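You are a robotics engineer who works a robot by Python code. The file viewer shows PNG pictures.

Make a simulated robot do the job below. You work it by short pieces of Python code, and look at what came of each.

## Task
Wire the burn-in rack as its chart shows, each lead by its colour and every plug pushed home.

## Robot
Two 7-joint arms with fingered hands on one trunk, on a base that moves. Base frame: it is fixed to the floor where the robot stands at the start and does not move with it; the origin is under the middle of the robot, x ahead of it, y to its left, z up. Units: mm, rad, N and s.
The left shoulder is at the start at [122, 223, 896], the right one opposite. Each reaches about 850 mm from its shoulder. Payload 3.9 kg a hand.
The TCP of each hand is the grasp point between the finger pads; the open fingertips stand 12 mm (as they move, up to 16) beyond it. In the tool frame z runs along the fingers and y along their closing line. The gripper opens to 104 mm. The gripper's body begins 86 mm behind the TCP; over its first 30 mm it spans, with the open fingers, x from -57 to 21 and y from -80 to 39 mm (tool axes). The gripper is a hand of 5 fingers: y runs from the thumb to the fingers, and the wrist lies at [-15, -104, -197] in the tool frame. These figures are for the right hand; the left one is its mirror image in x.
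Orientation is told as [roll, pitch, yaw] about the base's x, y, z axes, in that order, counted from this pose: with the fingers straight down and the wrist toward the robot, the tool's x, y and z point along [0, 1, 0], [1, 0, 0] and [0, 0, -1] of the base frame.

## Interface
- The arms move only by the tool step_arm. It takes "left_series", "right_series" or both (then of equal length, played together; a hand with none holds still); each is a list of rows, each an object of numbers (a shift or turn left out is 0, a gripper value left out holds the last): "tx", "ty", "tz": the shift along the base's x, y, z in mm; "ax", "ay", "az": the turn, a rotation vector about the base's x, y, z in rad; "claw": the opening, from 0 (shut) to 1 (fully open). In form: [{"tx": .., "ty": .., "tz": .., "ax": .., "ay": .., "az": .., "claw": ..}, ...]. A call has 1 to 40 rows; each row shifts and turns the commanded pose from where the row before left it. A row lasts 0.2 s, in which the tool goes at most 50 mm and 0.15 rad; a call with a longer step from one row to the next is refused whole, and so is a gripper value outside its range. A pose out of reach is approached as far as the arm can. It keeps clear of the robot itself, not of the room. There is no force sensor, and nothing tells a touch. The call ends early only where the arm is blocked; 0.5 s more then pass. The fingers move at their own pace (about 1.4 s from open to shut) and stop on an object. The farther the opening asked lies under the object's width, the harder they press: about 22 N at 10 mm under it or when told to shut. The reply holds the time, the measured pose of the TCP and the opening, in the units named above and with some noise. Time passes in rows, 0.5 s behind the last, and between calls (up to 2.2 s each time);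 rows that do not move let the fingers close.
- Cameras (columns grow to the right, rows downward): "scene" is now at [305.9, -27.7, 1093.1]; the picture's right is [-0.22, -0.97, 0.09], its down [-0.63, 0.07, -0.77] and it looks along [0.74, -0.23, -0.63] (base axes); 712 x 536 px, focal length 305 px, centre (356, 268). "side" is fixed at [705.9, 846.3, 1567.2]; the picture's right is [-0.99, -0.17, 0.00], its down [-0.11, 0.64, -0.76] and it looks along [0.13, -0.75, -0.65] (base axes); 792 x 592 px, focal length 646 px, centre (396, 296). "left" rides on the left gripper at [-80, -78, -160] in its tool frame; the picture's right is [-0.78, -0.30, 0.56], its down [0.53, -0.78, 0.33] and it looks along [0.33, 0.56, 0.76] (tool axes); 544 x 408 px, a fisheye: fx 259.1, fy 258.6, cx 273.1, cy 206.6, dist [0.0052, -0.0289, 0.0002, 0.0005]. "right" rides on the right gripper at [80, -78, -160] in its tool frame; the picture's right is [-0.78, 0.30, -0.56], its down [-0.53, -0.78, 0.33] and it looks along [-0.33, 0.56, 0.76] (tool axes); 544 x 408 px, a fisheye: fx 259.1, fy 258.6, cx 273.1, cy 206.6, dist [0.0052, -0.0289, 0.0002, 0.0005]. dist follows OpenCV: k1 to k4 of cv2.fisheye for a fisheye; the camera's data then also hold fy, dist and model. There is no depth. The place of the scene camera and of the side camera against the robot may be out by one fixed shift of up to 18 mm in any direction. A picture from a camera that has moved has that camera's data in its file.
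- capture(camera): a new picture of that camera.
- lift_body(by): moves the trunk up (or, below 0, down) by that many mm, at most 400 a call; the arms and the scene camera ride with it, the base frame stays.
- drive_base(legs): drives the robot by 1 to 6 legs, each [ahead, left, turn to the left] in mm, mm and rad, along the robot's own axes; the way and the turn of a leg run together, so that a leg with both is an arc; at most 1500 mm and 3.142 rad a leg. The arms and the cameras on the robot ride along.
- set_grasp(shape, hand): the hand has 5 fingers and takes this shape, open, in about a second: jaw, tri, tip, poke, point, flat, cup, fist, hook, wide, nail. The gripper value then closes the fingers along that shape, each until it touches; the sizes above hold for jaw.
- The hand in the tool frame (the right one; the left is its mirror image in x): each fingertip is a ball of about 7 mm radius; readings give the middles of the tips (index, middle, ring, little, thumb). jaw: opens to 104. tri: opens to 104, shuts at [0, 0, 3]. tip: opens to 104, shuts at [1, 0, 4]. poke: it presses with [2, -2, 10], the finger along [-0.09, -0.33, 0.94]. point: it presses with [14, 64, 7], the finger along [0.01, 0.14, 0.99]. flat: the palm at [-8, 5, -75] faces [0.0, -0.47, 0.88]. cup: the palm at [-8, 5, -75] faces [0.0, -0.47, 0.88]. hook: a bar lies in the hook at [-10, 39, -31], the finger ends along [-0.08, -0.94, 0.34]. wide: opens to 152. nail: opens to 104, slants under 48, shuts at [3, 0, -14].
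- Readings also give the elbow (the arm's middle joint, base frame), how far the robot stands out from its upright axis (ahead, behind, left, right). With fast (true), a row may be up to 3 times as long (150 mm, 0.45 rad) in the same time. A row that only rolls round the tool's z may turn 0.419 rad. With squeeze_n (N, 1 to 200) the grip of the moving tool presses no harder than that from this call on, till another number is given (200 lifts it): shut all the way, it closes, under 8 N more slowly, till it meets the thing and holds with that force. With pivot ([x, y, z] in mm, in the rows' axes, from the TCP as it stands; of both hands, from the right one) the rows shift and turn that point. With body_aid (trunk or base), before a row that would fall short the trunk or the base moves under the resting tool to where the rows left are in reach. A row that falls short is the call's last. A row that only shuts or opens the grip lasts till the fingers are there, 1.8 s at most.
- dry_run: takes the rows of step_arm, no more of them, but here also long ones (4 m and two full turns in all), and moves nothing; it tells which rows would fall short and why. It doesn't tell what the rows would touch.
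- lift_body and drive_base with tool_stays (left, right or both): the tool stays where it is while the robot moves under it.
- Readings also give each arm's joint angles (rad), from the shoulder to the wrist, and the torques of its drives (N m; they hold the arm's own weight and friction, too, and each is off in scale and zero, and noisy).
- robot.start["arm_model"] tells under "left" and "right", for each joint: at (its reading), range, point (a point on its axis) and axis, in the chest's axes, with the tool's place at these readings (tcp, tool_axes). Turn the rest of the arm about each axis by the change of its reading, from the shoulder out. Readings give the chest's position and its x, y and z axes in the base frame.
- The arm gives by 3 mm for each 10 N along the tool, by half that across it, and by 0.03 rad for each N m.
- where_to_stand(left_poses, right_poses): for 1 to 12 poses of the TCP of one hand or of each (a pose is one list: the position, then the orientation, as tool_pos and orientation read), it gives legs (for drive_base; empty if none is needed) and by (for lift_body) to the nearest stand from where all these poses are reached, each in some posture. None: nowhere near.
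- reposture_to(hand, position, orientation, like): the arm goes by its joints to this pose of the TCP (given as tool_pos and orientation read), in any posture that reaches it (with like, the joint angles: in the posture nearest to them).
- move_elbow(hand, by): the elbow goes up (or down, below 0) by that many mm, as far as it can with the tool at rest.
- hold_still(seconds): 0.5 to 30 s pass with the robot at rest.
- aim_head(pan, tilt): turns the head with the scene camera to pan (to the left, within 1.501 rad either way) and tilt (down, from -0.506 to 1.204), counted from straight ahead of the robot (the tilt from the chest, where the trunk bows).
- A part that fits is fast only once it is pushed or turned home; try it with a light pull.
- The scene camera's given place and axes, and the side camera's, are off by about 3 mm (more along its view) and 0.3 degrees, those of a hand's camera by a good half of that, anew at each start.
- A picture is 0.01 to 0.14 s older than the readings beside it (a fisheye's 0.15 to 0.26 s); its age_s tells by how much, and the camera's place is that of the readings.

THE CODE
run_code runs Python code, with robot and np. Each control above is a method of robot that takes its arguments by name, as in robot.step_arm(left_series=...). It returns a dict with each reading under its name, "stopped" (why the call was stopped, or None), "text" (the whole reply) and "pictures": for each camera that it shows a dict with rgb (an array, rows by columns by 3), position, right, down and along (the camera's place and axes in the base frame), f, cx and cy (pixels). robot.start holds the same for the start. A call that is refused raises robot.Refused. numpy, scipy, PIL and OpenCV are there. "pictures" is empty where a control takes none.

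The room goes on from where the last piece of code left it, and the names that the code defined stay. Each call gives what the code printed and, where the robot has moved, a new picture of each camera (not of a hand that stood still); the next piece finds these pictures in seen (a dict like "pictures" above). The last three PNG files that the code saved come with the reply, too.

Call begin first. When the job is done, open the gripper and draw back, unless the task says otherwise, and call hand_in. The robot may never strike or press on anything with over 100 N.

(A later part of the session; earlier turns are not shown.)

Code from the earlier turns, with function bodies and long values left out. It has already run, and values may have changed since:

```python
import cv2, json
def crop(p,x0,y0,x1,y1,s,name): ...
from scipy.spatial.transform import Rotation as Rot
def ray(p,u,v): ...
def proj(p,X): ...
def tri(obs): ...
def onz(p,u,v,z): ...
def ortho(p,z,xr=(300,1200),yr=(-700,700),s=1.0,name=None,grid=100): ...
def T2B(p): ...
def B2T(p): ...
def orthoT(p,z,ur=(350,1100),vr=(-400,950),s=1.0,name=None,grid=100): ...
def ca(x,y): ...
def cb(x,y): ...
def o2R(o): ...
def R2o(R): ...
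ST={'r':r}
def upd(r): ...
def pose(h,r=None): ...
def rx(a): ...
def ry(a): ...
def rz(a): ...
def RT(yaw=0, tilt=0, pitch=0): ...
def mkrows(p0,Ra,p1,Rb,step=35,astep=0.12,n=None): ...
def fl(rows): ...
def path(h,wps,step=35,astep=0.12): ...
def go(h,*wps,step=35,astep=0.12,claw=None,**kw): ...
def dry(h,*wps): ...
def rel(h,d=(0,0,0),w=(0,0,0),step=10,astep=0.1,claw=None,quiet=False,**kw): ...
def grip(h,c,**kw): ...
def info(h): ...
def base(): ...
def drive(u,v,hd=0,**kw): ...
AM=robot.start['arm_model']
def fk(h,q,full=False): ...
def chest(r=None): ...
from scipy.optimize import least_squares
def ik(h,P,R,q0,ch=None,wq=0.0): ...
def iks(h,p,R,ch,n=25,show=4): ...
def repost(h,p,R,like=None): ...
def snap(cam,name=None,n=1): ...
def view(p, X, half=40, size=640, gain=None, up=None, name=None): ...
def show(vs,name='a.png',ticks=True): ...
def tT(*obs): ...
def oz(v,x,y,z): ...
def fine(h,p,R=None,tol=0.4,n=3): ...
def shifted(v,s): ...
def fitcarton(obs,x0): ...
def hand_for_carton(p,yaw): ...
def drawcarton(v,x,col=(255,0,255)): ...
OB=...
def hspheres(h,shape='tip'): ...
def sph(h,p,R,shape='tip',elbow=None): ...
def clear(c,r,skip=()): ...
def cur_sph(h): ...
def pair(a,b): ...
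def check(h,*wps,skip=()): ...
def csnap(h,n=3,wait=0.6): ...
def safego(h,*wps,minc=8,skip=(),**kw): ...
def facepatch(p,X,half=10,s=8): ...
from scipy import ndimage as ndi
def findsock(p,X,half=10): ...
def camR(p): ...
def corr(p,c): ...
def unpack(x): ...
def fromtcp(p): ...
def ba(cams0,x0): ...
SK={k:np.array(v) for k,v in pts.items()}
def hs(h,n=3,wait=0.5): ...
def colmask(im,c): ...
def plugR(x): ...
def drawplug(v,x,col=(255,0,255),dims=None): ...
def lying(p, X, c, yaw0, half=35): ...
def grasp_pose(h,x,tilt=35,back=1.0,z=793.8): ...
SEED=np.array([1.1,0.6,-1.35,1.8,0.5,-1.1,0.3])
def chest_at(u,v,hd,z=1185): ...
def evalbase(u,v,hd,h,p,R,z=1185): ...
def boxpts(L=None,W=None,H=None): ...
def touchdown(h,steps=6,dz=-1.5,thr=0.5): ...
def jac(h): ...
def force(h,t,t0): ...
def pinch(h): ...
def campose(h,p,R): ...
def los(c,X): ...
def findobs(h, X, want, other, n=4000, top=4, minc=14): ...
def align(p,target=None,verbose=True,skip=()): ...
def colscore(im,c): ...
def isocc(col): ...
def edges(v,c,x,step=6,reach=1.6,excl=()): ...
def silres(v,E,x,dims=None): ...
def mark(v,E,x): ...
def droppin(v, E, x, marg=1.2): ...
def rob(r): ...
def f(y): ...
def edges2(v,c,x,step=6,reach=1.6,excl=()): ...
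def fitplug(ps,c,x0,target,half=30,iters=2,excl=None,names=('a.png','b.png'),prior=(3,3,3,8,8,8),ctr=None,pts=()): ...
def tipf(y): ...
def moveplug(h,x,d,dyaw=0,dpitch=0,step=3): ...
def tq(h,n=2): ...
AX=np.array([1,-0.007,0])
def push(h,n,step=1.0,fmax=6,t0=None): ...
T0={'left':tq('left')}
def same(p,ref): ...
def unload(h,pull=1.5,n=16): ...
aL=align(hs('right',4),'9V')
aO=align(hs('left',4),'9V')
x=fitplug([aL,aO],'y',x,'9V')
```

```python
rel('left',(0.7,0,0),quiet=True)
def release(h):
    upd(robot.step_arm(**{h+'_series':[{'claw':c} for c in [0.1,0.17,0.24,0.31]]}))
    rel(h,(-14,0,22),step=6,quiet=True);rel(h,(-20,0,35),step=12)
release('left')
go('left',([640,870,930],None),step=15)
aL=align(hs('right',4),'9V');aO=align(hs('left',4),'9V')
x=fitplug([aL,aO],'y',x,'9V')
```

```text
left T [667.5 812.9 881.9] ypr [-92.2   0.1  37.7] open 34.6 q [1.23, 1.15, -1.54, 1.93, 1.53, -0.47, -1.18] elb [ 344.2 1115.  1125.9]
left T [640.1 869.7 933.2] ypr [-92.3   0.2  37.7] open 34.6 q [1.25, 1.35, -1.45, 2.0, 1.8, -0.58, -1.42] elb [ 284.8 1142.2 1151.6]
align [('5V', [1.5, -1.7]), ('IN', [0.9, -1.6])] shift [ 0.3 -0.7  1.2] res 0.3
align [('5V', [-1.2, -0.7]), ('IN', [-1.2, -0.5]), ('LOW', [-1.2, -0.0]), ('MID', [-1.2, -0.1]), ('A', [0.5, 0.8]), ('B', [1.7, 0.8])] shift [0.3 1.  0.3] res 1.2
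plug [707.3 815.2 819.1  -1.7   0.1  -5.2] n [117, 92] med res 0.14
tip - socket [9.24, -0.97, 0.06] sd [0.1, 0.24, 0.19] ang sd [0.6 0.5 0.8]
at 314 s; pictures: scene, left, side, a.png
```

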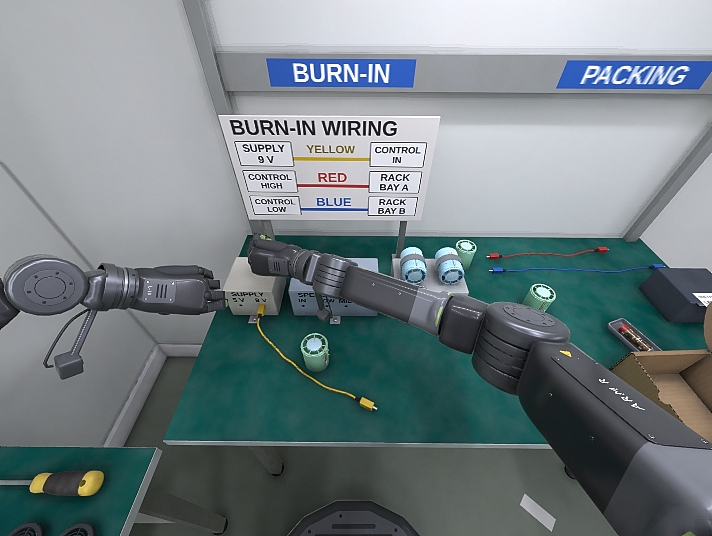

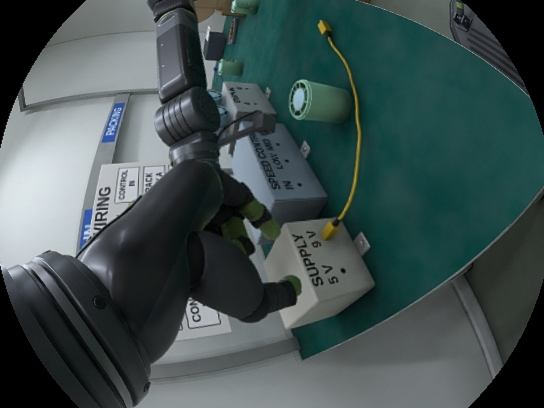

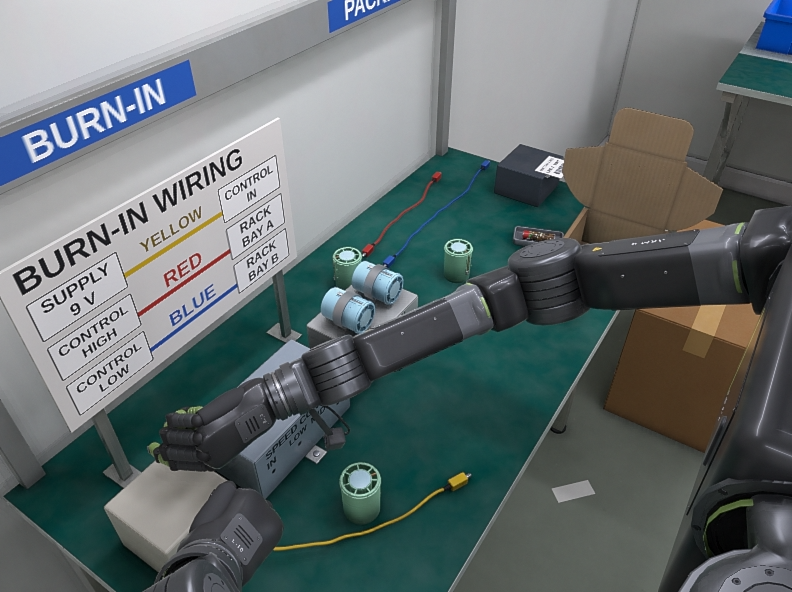

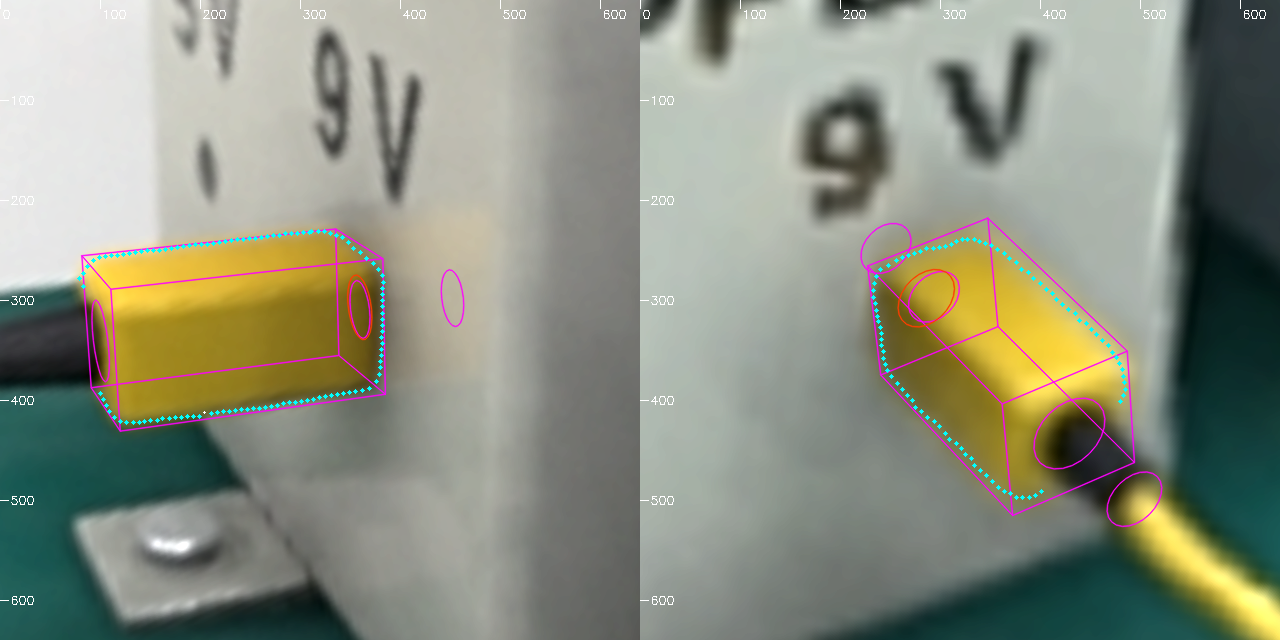

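```python
wp=[([800,760,975],RT(88,-60,-10)),([660,560,980],RT(70,-45)),([600,520,920],RT(50,-35))]
check('right',*wp);go('right',*wp,step=25)
go('left',([600,880,1020],RT(-70,30)))
def lying(p,X,c,yaw0,half=30,name='a.png',ps=()):
    x=np.array([X[0],X[1],786.,yaw0,0,0])
    v=view(p,x[:3],45,gain=1.0);m=(colscore(v['rgb'],c)>0).astype(np.uint8);k=int(7/(90/640))
    m=cv2.morphologyEx(ndi.binary_closing(m,iterations=3).astype(np.uint8),cv2.MORPH_OPEN,cv2.getStructuringElement(cv2.MORPH_ELLIPSE,(k,k)))
    if m.sum(): yy,xx=np.nonzero(m);x[:2]=oz(v,xx.mean(),yy.mean(),787)[:2]
    x=fitplug([p]+list(ps),c,x,None,half=half,prior=(4,4,0.3,15,1,1.5),ctr=x[:3].copy(),names=(name,'b.png'),iters=3);return x
p=hs('right');x=lying(p,[487,583],'y',-110)
g,Rg=grasp_pose('right',x);print(g)
for b in [(185,600,0),(80,620,0),(80,620,-20),(40,620,-10),(100,620,-30),(120,620,-45)]: evalbase(*b,'right',g,Rg)
```

```text
-> [800. 760. 975.] clear (46.9, 'f1', 4) other 82 ikerr 0.000 mg 0.50 elb [ 514.9  357.  1081.4]
 -> [660. 560. 980.] clear (93.0, 'rackfans', 8) other 97 ikerr 0.000 mg 0.33 elb [ 459.3  212.6 1067.6]
 -> [600. 520. 920.] clear (96.3, 'rackfans', 7) other 213 ikerr 0.000 mg 0.21 elb [ 433.3  209.8 1024.4]
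right T [603.  518.9 920.6] ypr [ 50.1   0.  -35.2] open 21.6 q [0.96, 0.61, -1.26, 2.3, 0.29, -1.57, 0.35] elb [ 434.1  208.5 1017.4]
left T [ 598.1  880.4 1020.6] ypr [-70.1   0.2  30.1] open 34.6 q [1.44, 1.46, -1.32, 2.26, 1.45, -0.85, -0.55] elb [ 257.7 1150.3 1175.1]
plug [ 513.3  580.3  786.  -116.1   -0.4    1.8] n [100] med res 0.08
[514.9 582.9 793.8]
(185, 600, 0) right err 0.000 mg 0.05 [1.37, -0.18, -2.07, 1.53, 1.16, -1.96, 2.07] elb [ 512.4  453.  1100.8]
(80, 620, 0) right err 0.000 mg 0.05 [1.24, -0.07, -1.83, 1.25, 0.79, -1.96, 1.64] elb [ 401.6  440.7 1064.7]
(80, 620, -20) right err 0.183 mg 0.05 [0.99, -0.35, -1.57, 1.05, 0.24, -1.92, 1.22] elb [ 297.6  444.3 1010.4]
(40, 620, -10) right err 0.000 mg 0.07 [1.01, -0.33, -1.44, 0.84, 0.2, -1.87, 1.19] elb [ 291.8  476.9 1017.7]
(100, 620, -30) right err 0.471 mg 0.05 [0.88, -0.35, -1.57, 1.22, 0.09, -1.91, 1.14] elb [266.9 418.9 985.7]
(120, 620, -45) right err 0.842 mg 0.05 [0.65, -0.35, -1.57, 1.39, -0.22, -1.82, 0.92] elb [191.6 420.1 937.9]
at 320 s; pictures: scene, right, left, side, a.png
```

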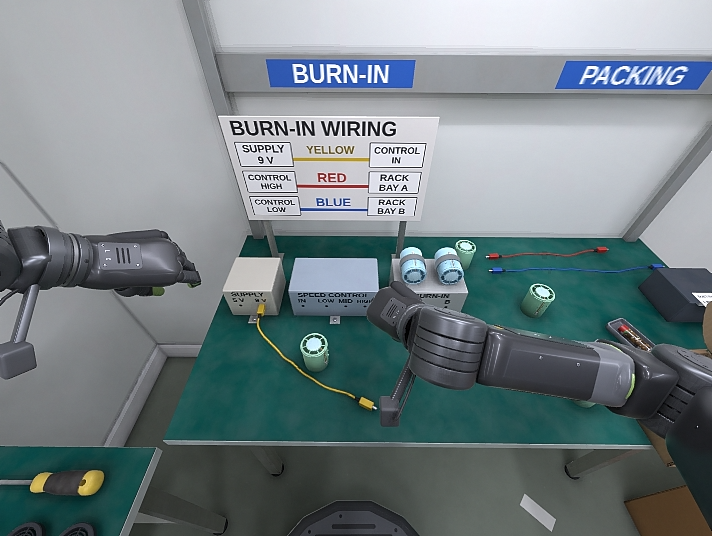

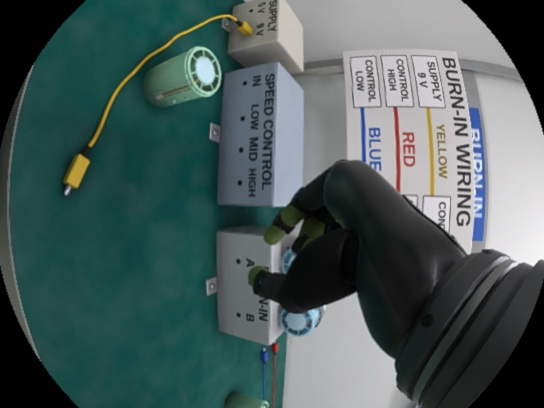

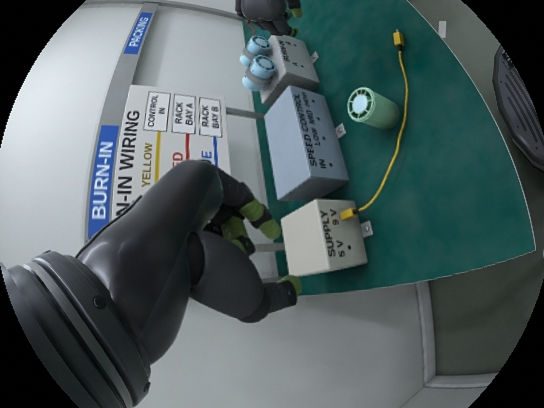

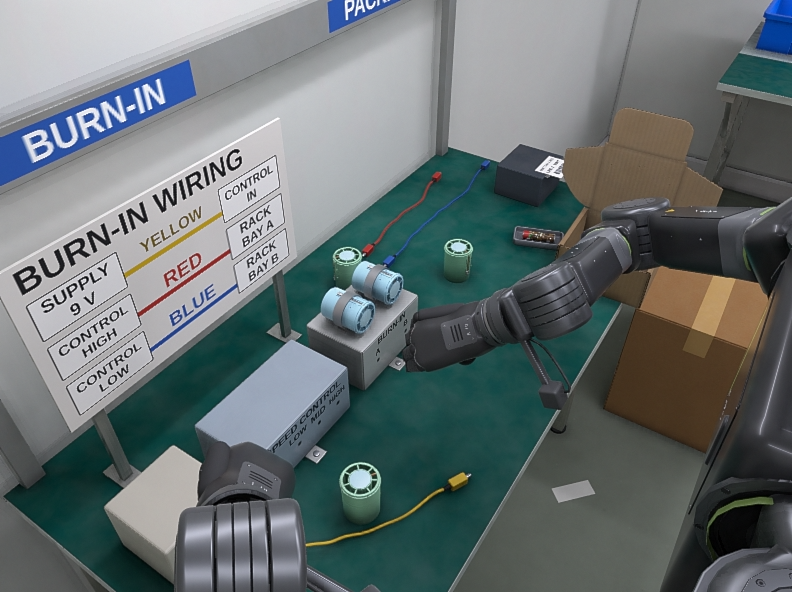

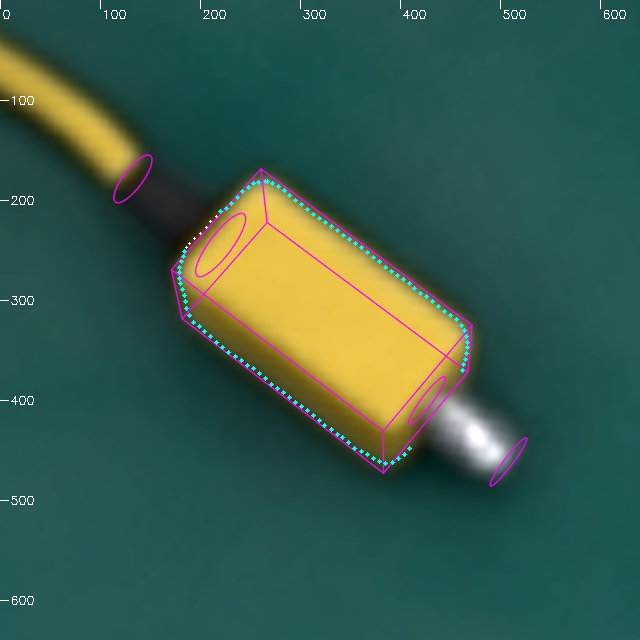

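```python
def ikm(h,p,R,ch,q0=SEED):
    c,C=ch;Pc=C.T@(T2B(p)-c);Rc=C.T@R;rg=np.array(AM[h]['range'])
    def f(q):
        pp,Q=fk(h,q);m=np.minimum(q-rg[:,0],rg[:,1]-q)
        return np.r_[(pp-Pc)/10,Rot.from_matrix(Q@Rc.T).as_rotvec()*30,np.maximum(0.6-m,0)**2]
    s=least_squares(f,q0,max_nfev=40);q=s.x;m=np.minimum(q-rg[:,0],rg[:,1]-q).min()
    return q,np.linalg.norm(s.fun[:6]),m,B2T(fk(h,q,True)[2][3]@C.T+c)
res=[]
for tilt in (35,28):
  g,Rg=grasp_pose('right',x,tilt=tilt)
  for z in (1185,1265):
    for u in (60,120,185):
      for v in (540,620):
        for hd in (-15,0,15):
            q,e,m,el=ikm('right',g,Rg,chest_at(u,v,hd,z),np.array([1.5,0,-2,1.3,1,-1.7,1.8]))
            if e<0.05: res.append((round(m,2),tilt,z,u,v,hd,q.round(2).tolist(),el))
res.sort(key=lambda r:-r[0])
for r_ in res[:8]+[r_ for r_ in res if r_[1]==35][:6]: print(r_)
```

```text
(np.float64(0.38), 28, 1265, 60, 620, 15, [1.32, 0.14, -2.15, 1.34, 1.03, -1.63, 2.01], array([ 443.5,  461.9, 1162.4]))
(np.float64(0.35), 28, 1185, 60, 620, 15, [1.55, 0.17, -2.2, 1.54, 1.21, -1.66, 2.05], array([ 459.4,  456.9, 1156.3]))
(np.float64(0.34), 35, 1265, 60, 620, 15, [1.3, 0.06, -2.18, 1.2, 1.1, -1.67, 1.89], array([ 436.1,  487.2, 1156.5]))
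(np.float64(0.33), 28, 1185, 60, 540, 15, [1.51, -0.06, -2.17, 1.27, 1.29, -1.68, 1.97], array([ 439.4,  447.7, 1142.6]))
(np.float64(0.33), 28, 1265, 120, 620, 15, [1.33, 0.12, -2.21, 1.52, 1.08, -1.68, 2.2], array([ 503.3,  468.9, 1165.6]))
(np.float64(0.32), 28, 1185, 120, 620, 15, [1.58, 0.13, -2.24, 1.72, 1.27, -1.69, 2.25], array([ 517.7,  470.3, 1163.2]))
(np.float64(0.32), 28, 1265, 60, 540, 15, [1.25, -0.08, -2.09, 1.03, 1.06, -1.65, 1.9], array([ 416.3,  451.2, 1143.9]))
(np.float64(0.31), 35, 1185, 60, 620, 15, [1.54, 0.09, -2.24, 1.43, 1.29, -1.7, 1.95], array([ 454.4,  481.8, 1151.9]))
(np.float64(0.34), 35, 1265, 60, 620, 15, [1.3, 0.06, -2.18, 1.2, 1.1, -1.67, 1.89], array([ 436.1,  487.2, 1156.5]))
(np.float64(0.31), 35, 1185, 60, 620, 15, [1.54, 0.09, -2.24, 1.43, 1.29, -1.7, 1.95], array([ 454.4,  481.8, 1151.9]))
(np.float64(0.29), 35, 1185, 120, 620, 15, [1.57, 0.05, -2.27, 1.61, 1.36, -1.72, 2.15], array([ 512.5,  492.9, 1159.9]))
(np.float64(0.29), 35, 1265, 120, 620, 15, [1.32, 0.05, -2.24, 1.4, 1.17, -1.71, 2.09], array([ 496.8,  491.9, 1161.8]))
(np.float64(0.28), 35, 1185, 185, 620, 15, [1.57, -0.02, -2.29, 1.77, 1.44, -1.73, 2.36], array([ 571.2,  514.3, 1160.6]))
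(np.float64(0.27), 35, 1185, 60, 540, 15, [1.48, -0.13, -2.19, 1.12, 1.33, -1.74, 1.84], array([ 428.3,  469.6, 1131.7]))
at 320 s; pictures: none, as the robot has not moved
```

```python
g,Rg=grasp_pose('right',x,tilt=33)
go('left',([600,930,1080],RT(-70,30)))
wp=[([560,560,900],RT(10,-30)),(g+[0,0,60],Rg)]
check('right',*wp,(g,Rg),skip=['table']);print(dry('right',*wp,(g,Rg)))
```

```text
left T [ 599.9  928.5 1079.8] ypr [-70.1  -0.1  30.1] open 34.6 q [1.52, 1.52, -1.21, 2.14, 1.73, -1.0, -0.78] elb [ 231.  1153.2 1185.1]
 -> [560. 560. 900.] clear (89.7, 'f1', 9) other 210 ikerr 0.000 mg 0.05 elb [ 525.1  339.7 1132.5]
 -> [514.9 582.8 853.8] clear (56.0, 'f1', 0) other 151 ikerr 0.000 mg 0.05 elb [ 524.3  447.1 1157.5]
 -> [514.9 582.8 793.8] clear (34.1, 'f1', 0) other 165 ikerr 0.000 mg 0.09 elb [ 516.9  457.8 1120.3]
every row is in reach
right fingertips at the last pose, as now bent (base frame): [[713.0, 316.0, 791.0], [715.0, 345.0, 838.0], [706.0, 341.0, 854.0], [701.0, 338.0, 866.0], [691.0, 343.0, 792.0]]
at 321 s; pictures: scene, left, side
```

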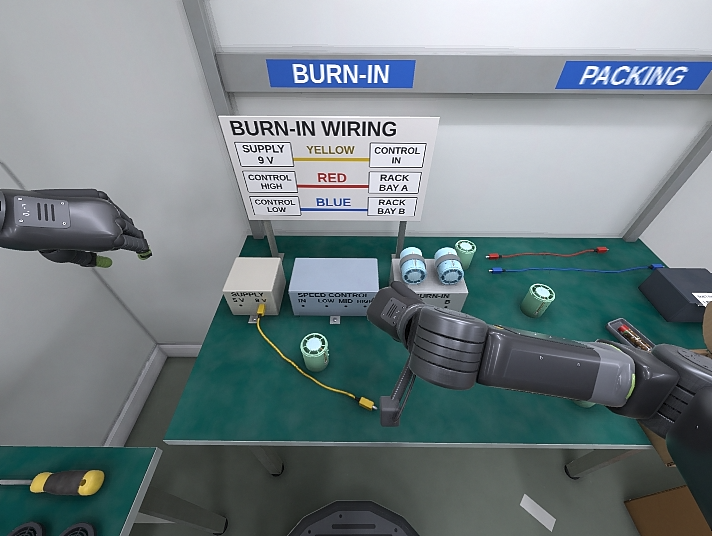

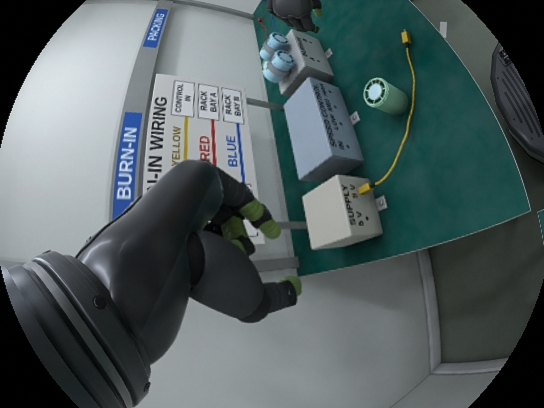

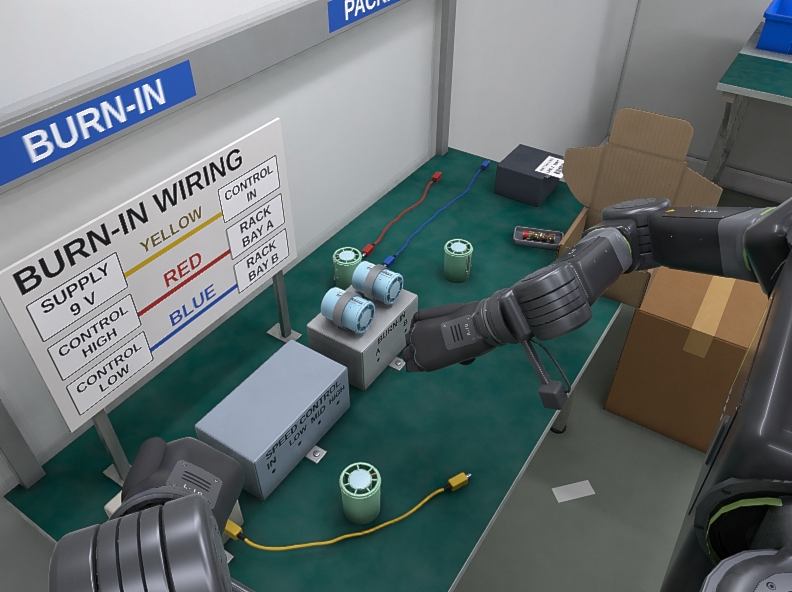

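```python
r=upd(robot.move_elbow(hand='right',by=110));info('right')
go('right',*wp,step=20,astep=0.08,claw=0.3)
p=hs('right');x=lying(p,x,'y',x[3]);print(ST['r']['right_fingertips'])
```

```text
right T [602.6 518.9 920.5] ypr [ 50.1  -0.2 -35.4] open 21.6 q [1.42, 0.63, -1.76, 2.3, 0.4, -1.42, 0.74] elb [ 473.8  204.1 1133.1]
right T [514.9 583.2 854.4] ypr [-26.5   0.2 -32.6] open 32.0 q [1.5, -0.11, -1.97, 1.7, 1.25, -2.02, 2.12] elb [ 524.7  435.  1140.5]
plug [ 513.   581.4  785.9 -114.2    1.     1.3] n [92] med res 0.16
[[-0.1, 24.1, 4.2], [-8.2, -4.2, -47.0], [-25.4, -7.2, -54.2], [-35.9, -8.8, -62.1], [0.3, -23.0, 3.4]]
at 327 s; pictures: scene, right, side, a.png
```

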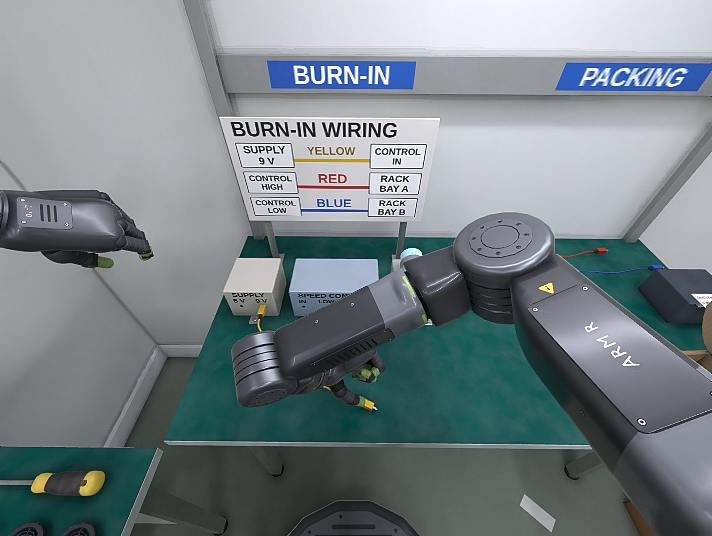

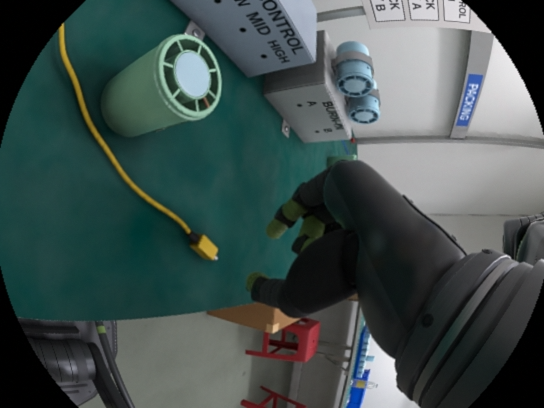

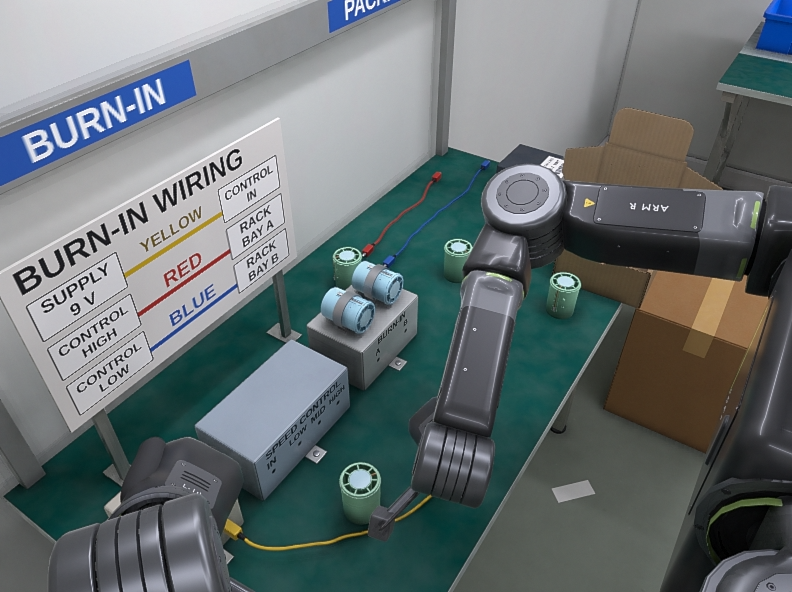

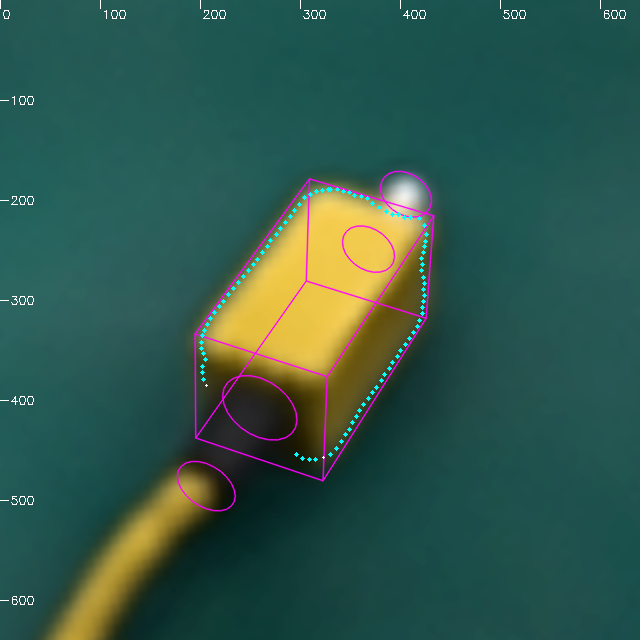

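```python
x[3]=-115
def descend(h,x,tilt=33,back=1.5):
    g,Rg=grasp_pose(h,x,tilt=tilt,back=back)
    go(h,(g+[0,0,14],Rg),step=12);go(h,(g+[0,0,3.5],Rg),step=5)
    t0=tq(h)
    for i in range(8):
        r=rel(h,(0,0,-1),quiet=True);F=force(h,r[h+'_joint torques'],t0);print(B2T(r[h+'_tool_pos']),F)
        if F[2]>1.3: break
    rel(h,(0,0,1.3));print('goal',g)
descend('right',x)
p=hs('right');show([view(p,x[:3],30)],'a.png')
```

```text
right T [514.2 585.3 807. ] ypr [-25.1   0.1 -33.2] open 32.0 q [1.37, -0.12, -2.0, 1.61, 1.11, -2.01, 2.08] elb [ 518.6  440.4 1097.8]
right T [513.5 583.6 798.1] ypr [-24.6  -0.1 -33.2] open 32.0 q [1.33, -0.12, -2.0, 1.6, 1.07, -2.0, 2.06] elb [ 514.4  436.2 1090.9]
[514.2 584.2 796.5] [-0.4  0.3  1. ]
[515.9 584.1 794.6] [-0.4  0.2  0.9]
[514.2 584.2 795.5] [-0.3 -0.   0.1]
[515.6 583.5 794.2] [-0.4  0.2  0.9]
[515.9 583.8 792.6] [ 0.2  0.1 -0.4]
[516.  583.6 792.4] [ 0.  -0.1  1.1]
[515.7 584.  792.2] [0.6 0.7 4.4]
right T [516.2 584.  792.8] ypr [-24.6   0.  -33.1] open 27.2 q [1.31, -0.11, -2.0, 1.59, 1.04, -2.01, 2.05] elb [ 512.1  436.8 1084.7]
goal [514.8 584.4 793.8]
at 334 s; pictures: scene, right, side, a.png
```

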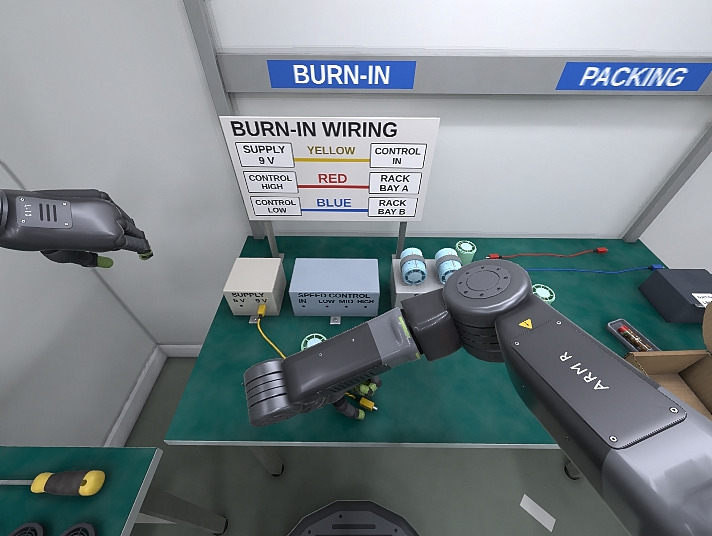

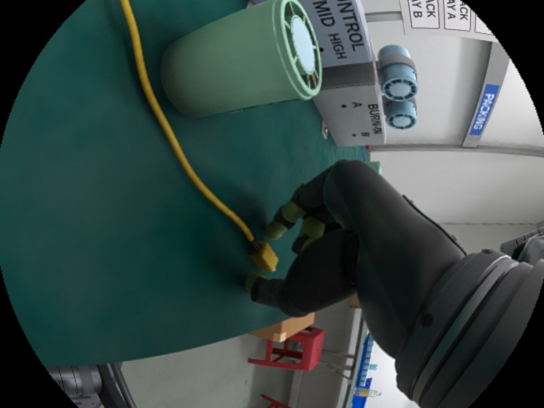

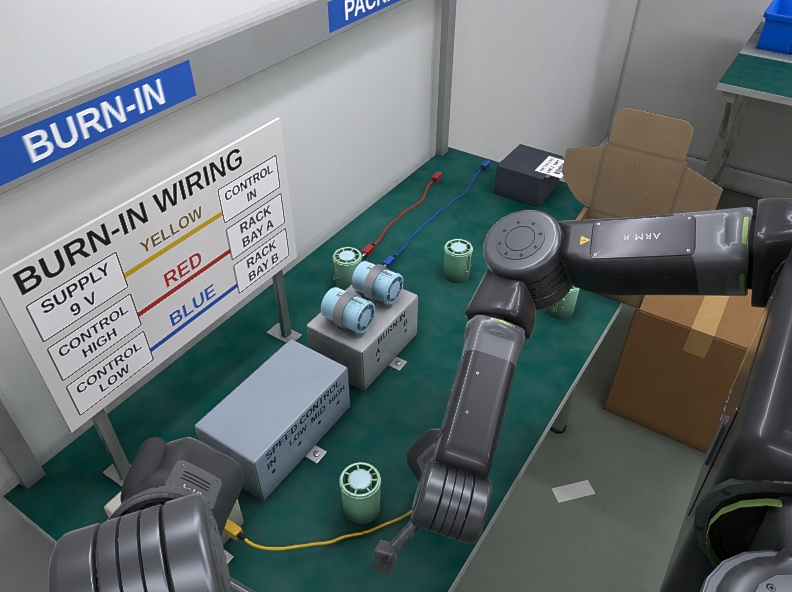

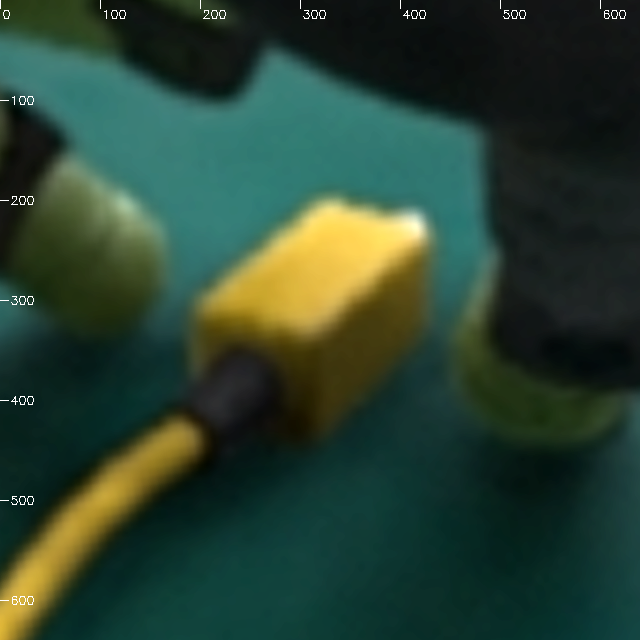

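```python
rel('right',(0,0,0.8),quiet=True);pinch('right')
rel('right',(3,6,25),step=7);print(ST['r']['right_opening'],ST['r']['right_fingertips'])
p=hs('right');show([view(p,B2T(pose('right')[0]),30)],'a.png')
Rr=RT(89.6,-33)
wp=[([525,660,860],RT(15,-33)),([540,730,880],RT(55,-33)),([600,755,890],Rr),([680,735,880],Rr),([680,722,826],Rr),([705,722,826],Rr)]
check('right',*wp,skip=['table']);print(dry('right',*wp))
```

```text
15.0 [1.4, 10.8, 2.7] [-1.1, -10.1, 0.8]
right T [517.4 590.1 816.2] ypr [-24.6   0.1 -33. ] open 15.3 q [1.39, -0.13, -2.0, 1.61, 1.13, -2.0, 2.07] elb [ 519.2  442.3 1108. ]
15.3 [[1.0, 11.2, 1.8], [-8.4, -2.0, -59.8], [-24.8, -4.6, -65.8], [-37.1, -5.2, -70.4], [3.1, -9.0, 0.9]]
 -> [525. 660. 860.] clear (14.3, 'f1', 9) other 166 ikerr 0.000 mg 0.05 elb [ 516.8  480.5 1169.7]
 -> [540. 730. 880.] clear (26.9, 'f1', 7) other 175 ikerr 0.000 mg 0.16 elb [ 518.1  471.  1216.6]
 -> [600. 755. 890.] clear (32.7, 'f1', 8) other 147 ikerr 0.000 mg 0.24 elb [ 523.1  413.9 1251.1]
 -> [680. 735. 880.] clear (31.4, 'ctrl', 7) other 154 ikerr 0.000 mg 0.26 elb [ 524.3  406.5 1247.8]
 -> [680. 722. 826.] clear (8.5, 'f1', 6) other 195 ikerr 0.000 mg 0.27 elb [ 531.3  391.9 1194. ]
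 -> [705. 722. 826.] clear (-6.8, 'ctrl', 0) other 216 ikerr 0.000 mg 0.25 elb [ 530.9  401.3 1196. ]
every row is in reach
right fingertips at the last pose, as now bent (base frame): [[940.0, 391.0, 825.0], [911.0, 389.0, 881.0], [919.0, 383.0, 896.0], [926.0, 379.0, 906.0], [929.0, 373.0, 824.0]]
at 339 s; pictures: scene, right, side, a.png
```

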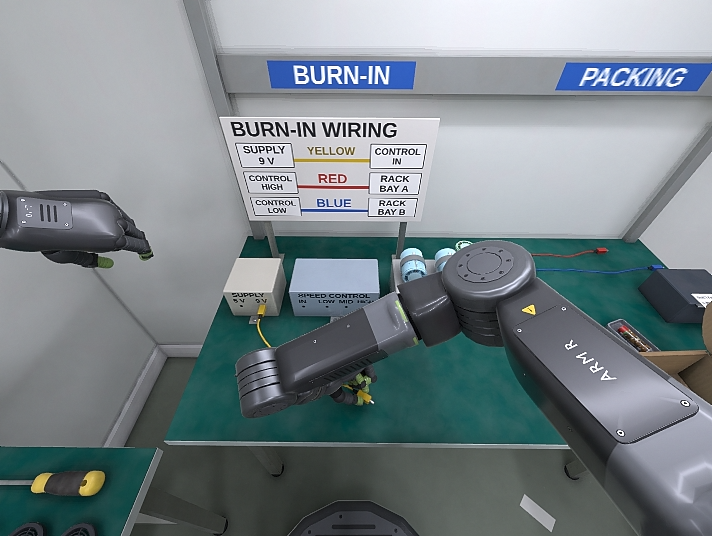

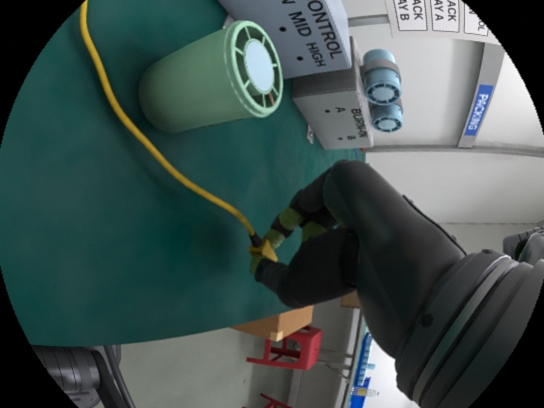

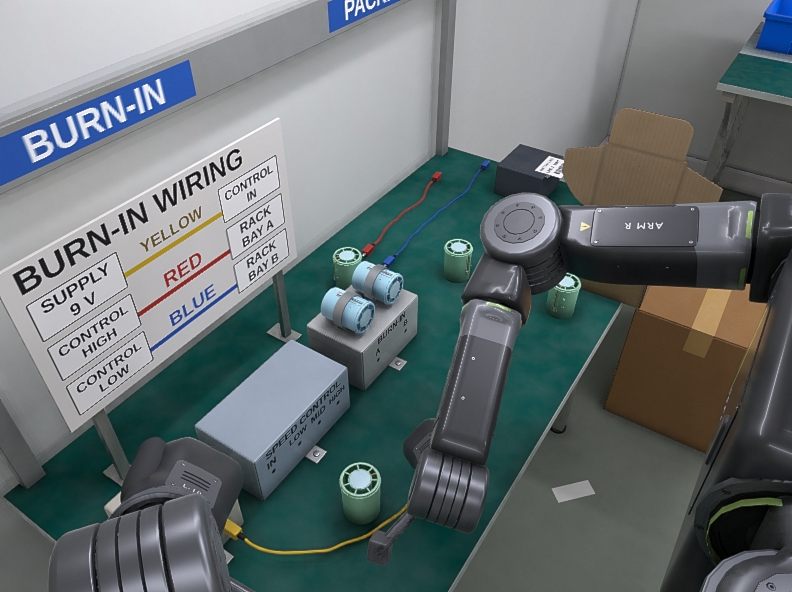

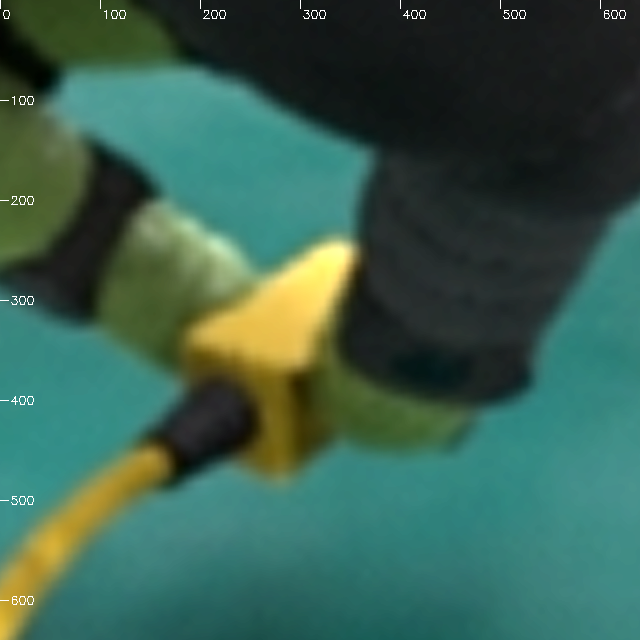

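```python
wp1=[([520,650,850],RT(15,-33)),([530,700,880],RT(55,-33))]
go('right',*wp1,step=12,astep=0.07);print(ST['r']['right_opening'],ST['r']['right_fingertips'])
P,Q=pose('right');X=B2T(P)
oth=cur_sph('right')
o=findobs('left',X,X+[70,120,25],oth,top=4)
p=hs('right');show([view(p,X,30)],'a.png')
```

```text
right T [529.9 699.7 881.1] ypr [ 54.8  -0.2 -33.1] open 14.7 q [1.39, 0.01, -1.85, 2.04, 0.43, -1.61, 0.99] elb [ 525.8  396.3 1107.7]
14.7 [[0.9, 11.7, 3.0], [-8.4, -2.0, -59.8], [-24.8, -4.6, -65.8], [-37.1, -5.2, -70.4], [0.2, -10.1, 1.0]]
[-106.7   16.5  -29. ] p [653.5 653.1 844.4] cam [593.9 823.7 920.2] uv [365.1  73.7] cl 17.2 oth 66 mg 0.69
[-108.1   25.3  -25.7] p [670.4 666.3 841.1] cam [600.  836.8 907.1] uv [326.8  40. ] cl 16.0 oth 73 mg 0.78
[-102.6   26.   -33. ] p [678.8 662.1 866.8] cam [602.2 836.  914.4] uv [372.5  48.3] cl 17.1 oth 78 mg 0.66
[-107.1   37.4  -31.7] p [675.4 647.8 905. ] cam [603.1 827.9 932.5] uv [387.9  51.6] cl 39.1 oth 69 mg 0.81
at 344 s; pictures: scene, right, side, a.png
```

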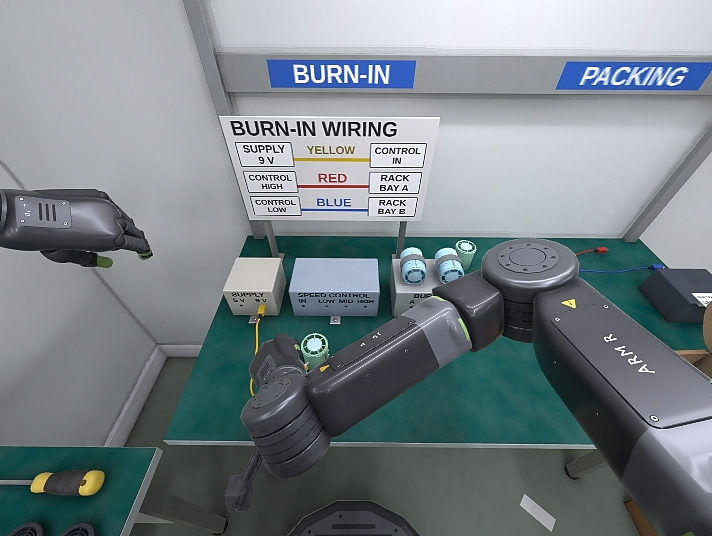

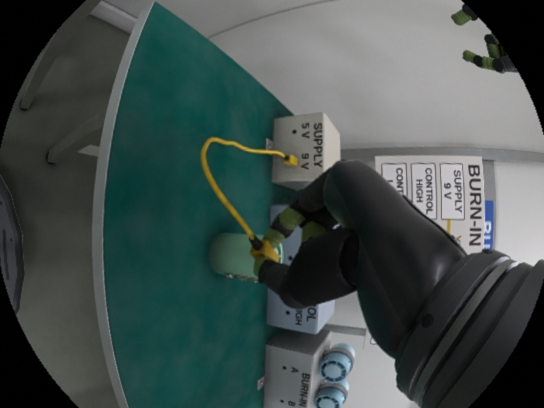

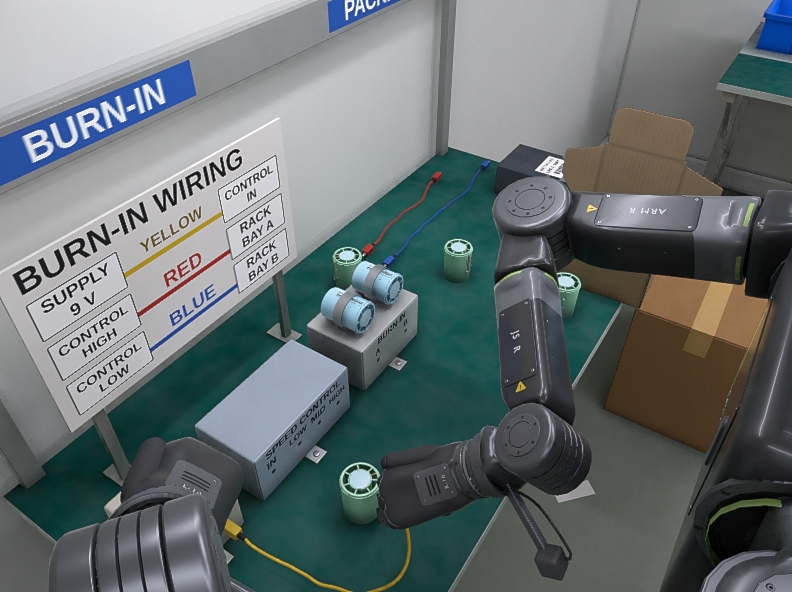

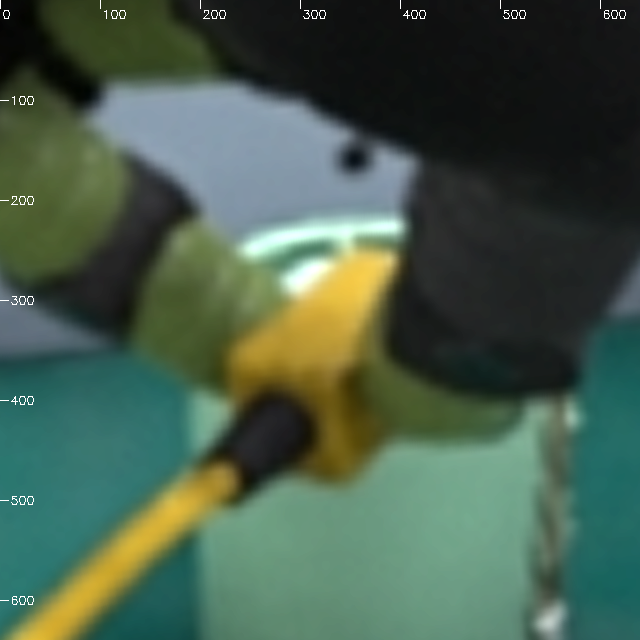

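```python
upd(robot.hold_still(seconds=0.5));info('right');info('left');print(ST['r']['right_fingertips'])
Rr=RT(89.6,-33)
wp=[([545,745,888],RT(75,-33)),([600,755,890],Rr),([680,735,880],Rr)]
check('right',*wp,skip=['table'])
go('right',*wp,step=12,astep=0.07);print(ST['r']['right_opening'],ST['r']['right_fingertips'])
oth=sph('right',[690,722,826],Rr,'tip',B2T(ST['r']['right_elbow']))
OB['yplug']=((680,806,810),(720,824,828))
print('low');o1=findobs('left',SK['IN'],[655,845,868],oth)
print('high');o2=findobs('left',SK['IN'],[655,825,935],oth)
```

```text
right T [529.7 699.8 880.9] ypr [ 54.6  -0.1 -32.9] open 14.7 q [1.39, 0.01, -1.85, 2.04, 0.42, -1.61, 0.99] elb [ 523.3  396.9 1106.1]
left T [ 600.1  929.1 1079.8] ypr [-70.1   0.1  30.1] open 34.6 q [1.52, 1.52, -1.21, 2.14, 1.72, -1.0, -0.78] elb [ 234.3 1151.9 1184.8]
[[0.9, 11.7, 3.0], [-8.4, -2.0, -59.8], [-24.8, -4.6, -65.8], [-37.1, -5.2, -70.4], [0.2, -10.1, 1.0]]
 -> [545. 745. 888.] clear (44.5, 'f1', 7) other 163 ikerr 0.000 mg 0.42 elb [ 526.9  391.5 1131.5]
 -> [600. 755. 890.] clear (39.2, 'f1', 8) other 148 ikerr 0.000 mg 0.49 elb [ 529.9  365.4 1160.9]
 -> [680. 735. 880.] clear (31.4, 'ctrl', 7) other 154 ikerr 0.000 mg 0.53 elb [ 530.2  359.  1175.1]
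right T [679.5 735.4 880.6] ypr [ 89.7  -0.2 -33. ] open 14.7 q [1.59, 0.14, -1.96, 1.59, 0.77, -0.55, 0.24] elb [ 530.9  354.1 1166.6]
14.7 [[0.9, 11.7, 3.0], [-8.4, -2.0, -59.8], [-24.8, -4.6, -65.8], [-37.1, -5.2, -70.4], [0.2, -10.1, 1.0]]
low
[-104.7   80.2   10. ] p [817.3 753.2 918.1] cam [652.8 847.  868. ] uv [339.2  54.2] cl 30.4 oth 19 mg 0.99
[-83.8  83.5 -22.7] p [797.2 728.  935.6] cam [657.1 847.8 869.1] uv [386.2  79.4] cl 28.1 oth 17 mg 1.03
[-85.6  70.8 -18.6] p [809.5 738.2 902.1] cam [653.4 851.7 868.2] uv [363.1  99.2] cl 24.9 oth 20 mg 1.10
[-72.6  74.4 -21.2] p [821.5 761.1 917. ] cam [649.9 844.4 872.4] uv [366.5  57. ] cl 33.6 oth 30 mg 1.02
high
[-101.    50.1   -2.6] p [807.3 706.1 897.5] cam [654.8 822.7 936.7] uv [411.3 150.6] cl 22.1 oth 34 mg 0.98
[-86.3  54.5   3.4] p [839.9 772.1 902.9] cam [654.7 828.4 933.5] uv [391.7  61.6] cl 29.3 oth 50 mg 0.56
[-73.   61.4 -17.8] p [836.4 752.5 944.4] cam [655.  826.2 935.5] uv [456.9  75.2] cl 54.4 oth 49 mg 0.92
[-74.4  51.1 -23.3] p [826.2 734.  928. ] cam [653.6 826.2 938.7] uv [462.1 134.1] cl 49.5 oth 51 mg 0.73
at 348 s; pictures: scene, right, side
```

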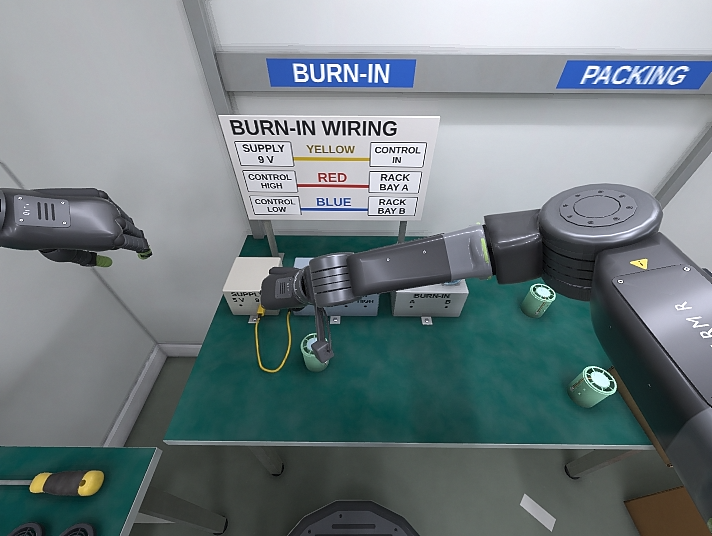

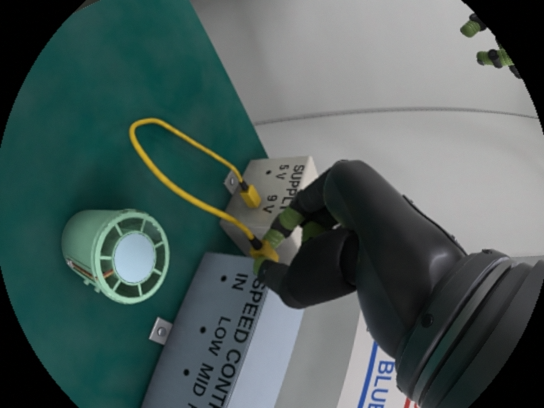

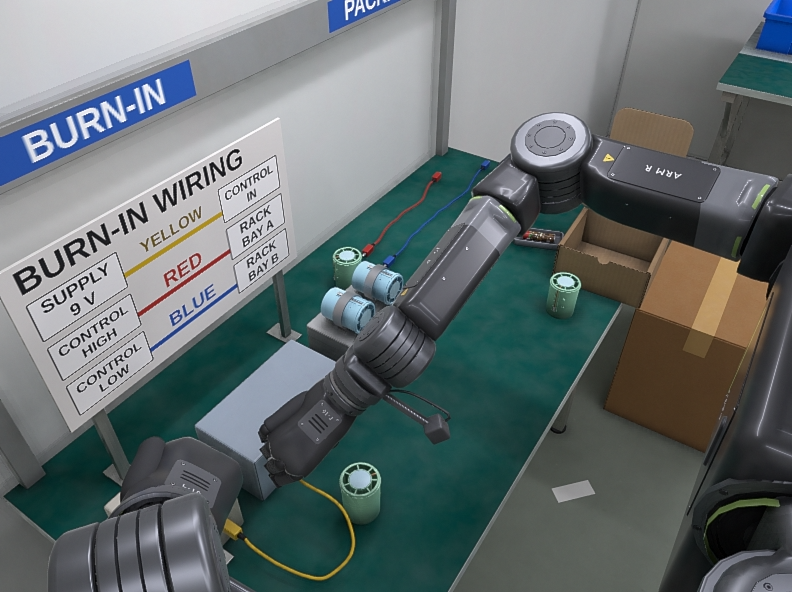

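```python
go('right',([684,723,850],Rr),([683,722,826],Rr),step=8)
OH=([836,755,946],RT(-73,61,-18));OL=([821,763,921],RT(-73,74,-21))
wp=[([760,860,1020],RT(-72,50,-10)),OH,OL]
check('left',*wp);print(dry('left',*wp))
```

```text
right T [683.5 720.6 824.6] ypr [ 89.7  -0.2 -33. ] open 15.3 q [1.47, 0.16, -1.98, 1.52, 0.63, -0.49, 0.27] elb [ 525.8  349.9 1129.8]
 -> [ 760.  860. 1020.] clear (128.5, 'chart', 7) other 144 ikerr 0.000 mg 0.40 elb [ 347.3 1121.2 1142.8]
 -> [836. 755. 946.] clear (54.7, 'chart', 7) other 53 ikerr 0.000 mg 0.73 elb [ 428.8 1049.5 1093.5]
 -> [821. 763. 921.] clear (38.4, 'yplug', 4) other 39 ikerr 0.000 mg 0.96 elb [ 417.6 1057.1 1085. ]
every row is in reach
left fingertips at the last pose, as now bent (base frame): [[1050.0, 349.0, 923.0], [1022.0, 396.0, 942.0], [1021.0, 402.0, 959.0], [1019.0, 406.0, 972.0], [1071.0, 391.0, 918.0]]
at 351 s; pictures: scene, right, side
```

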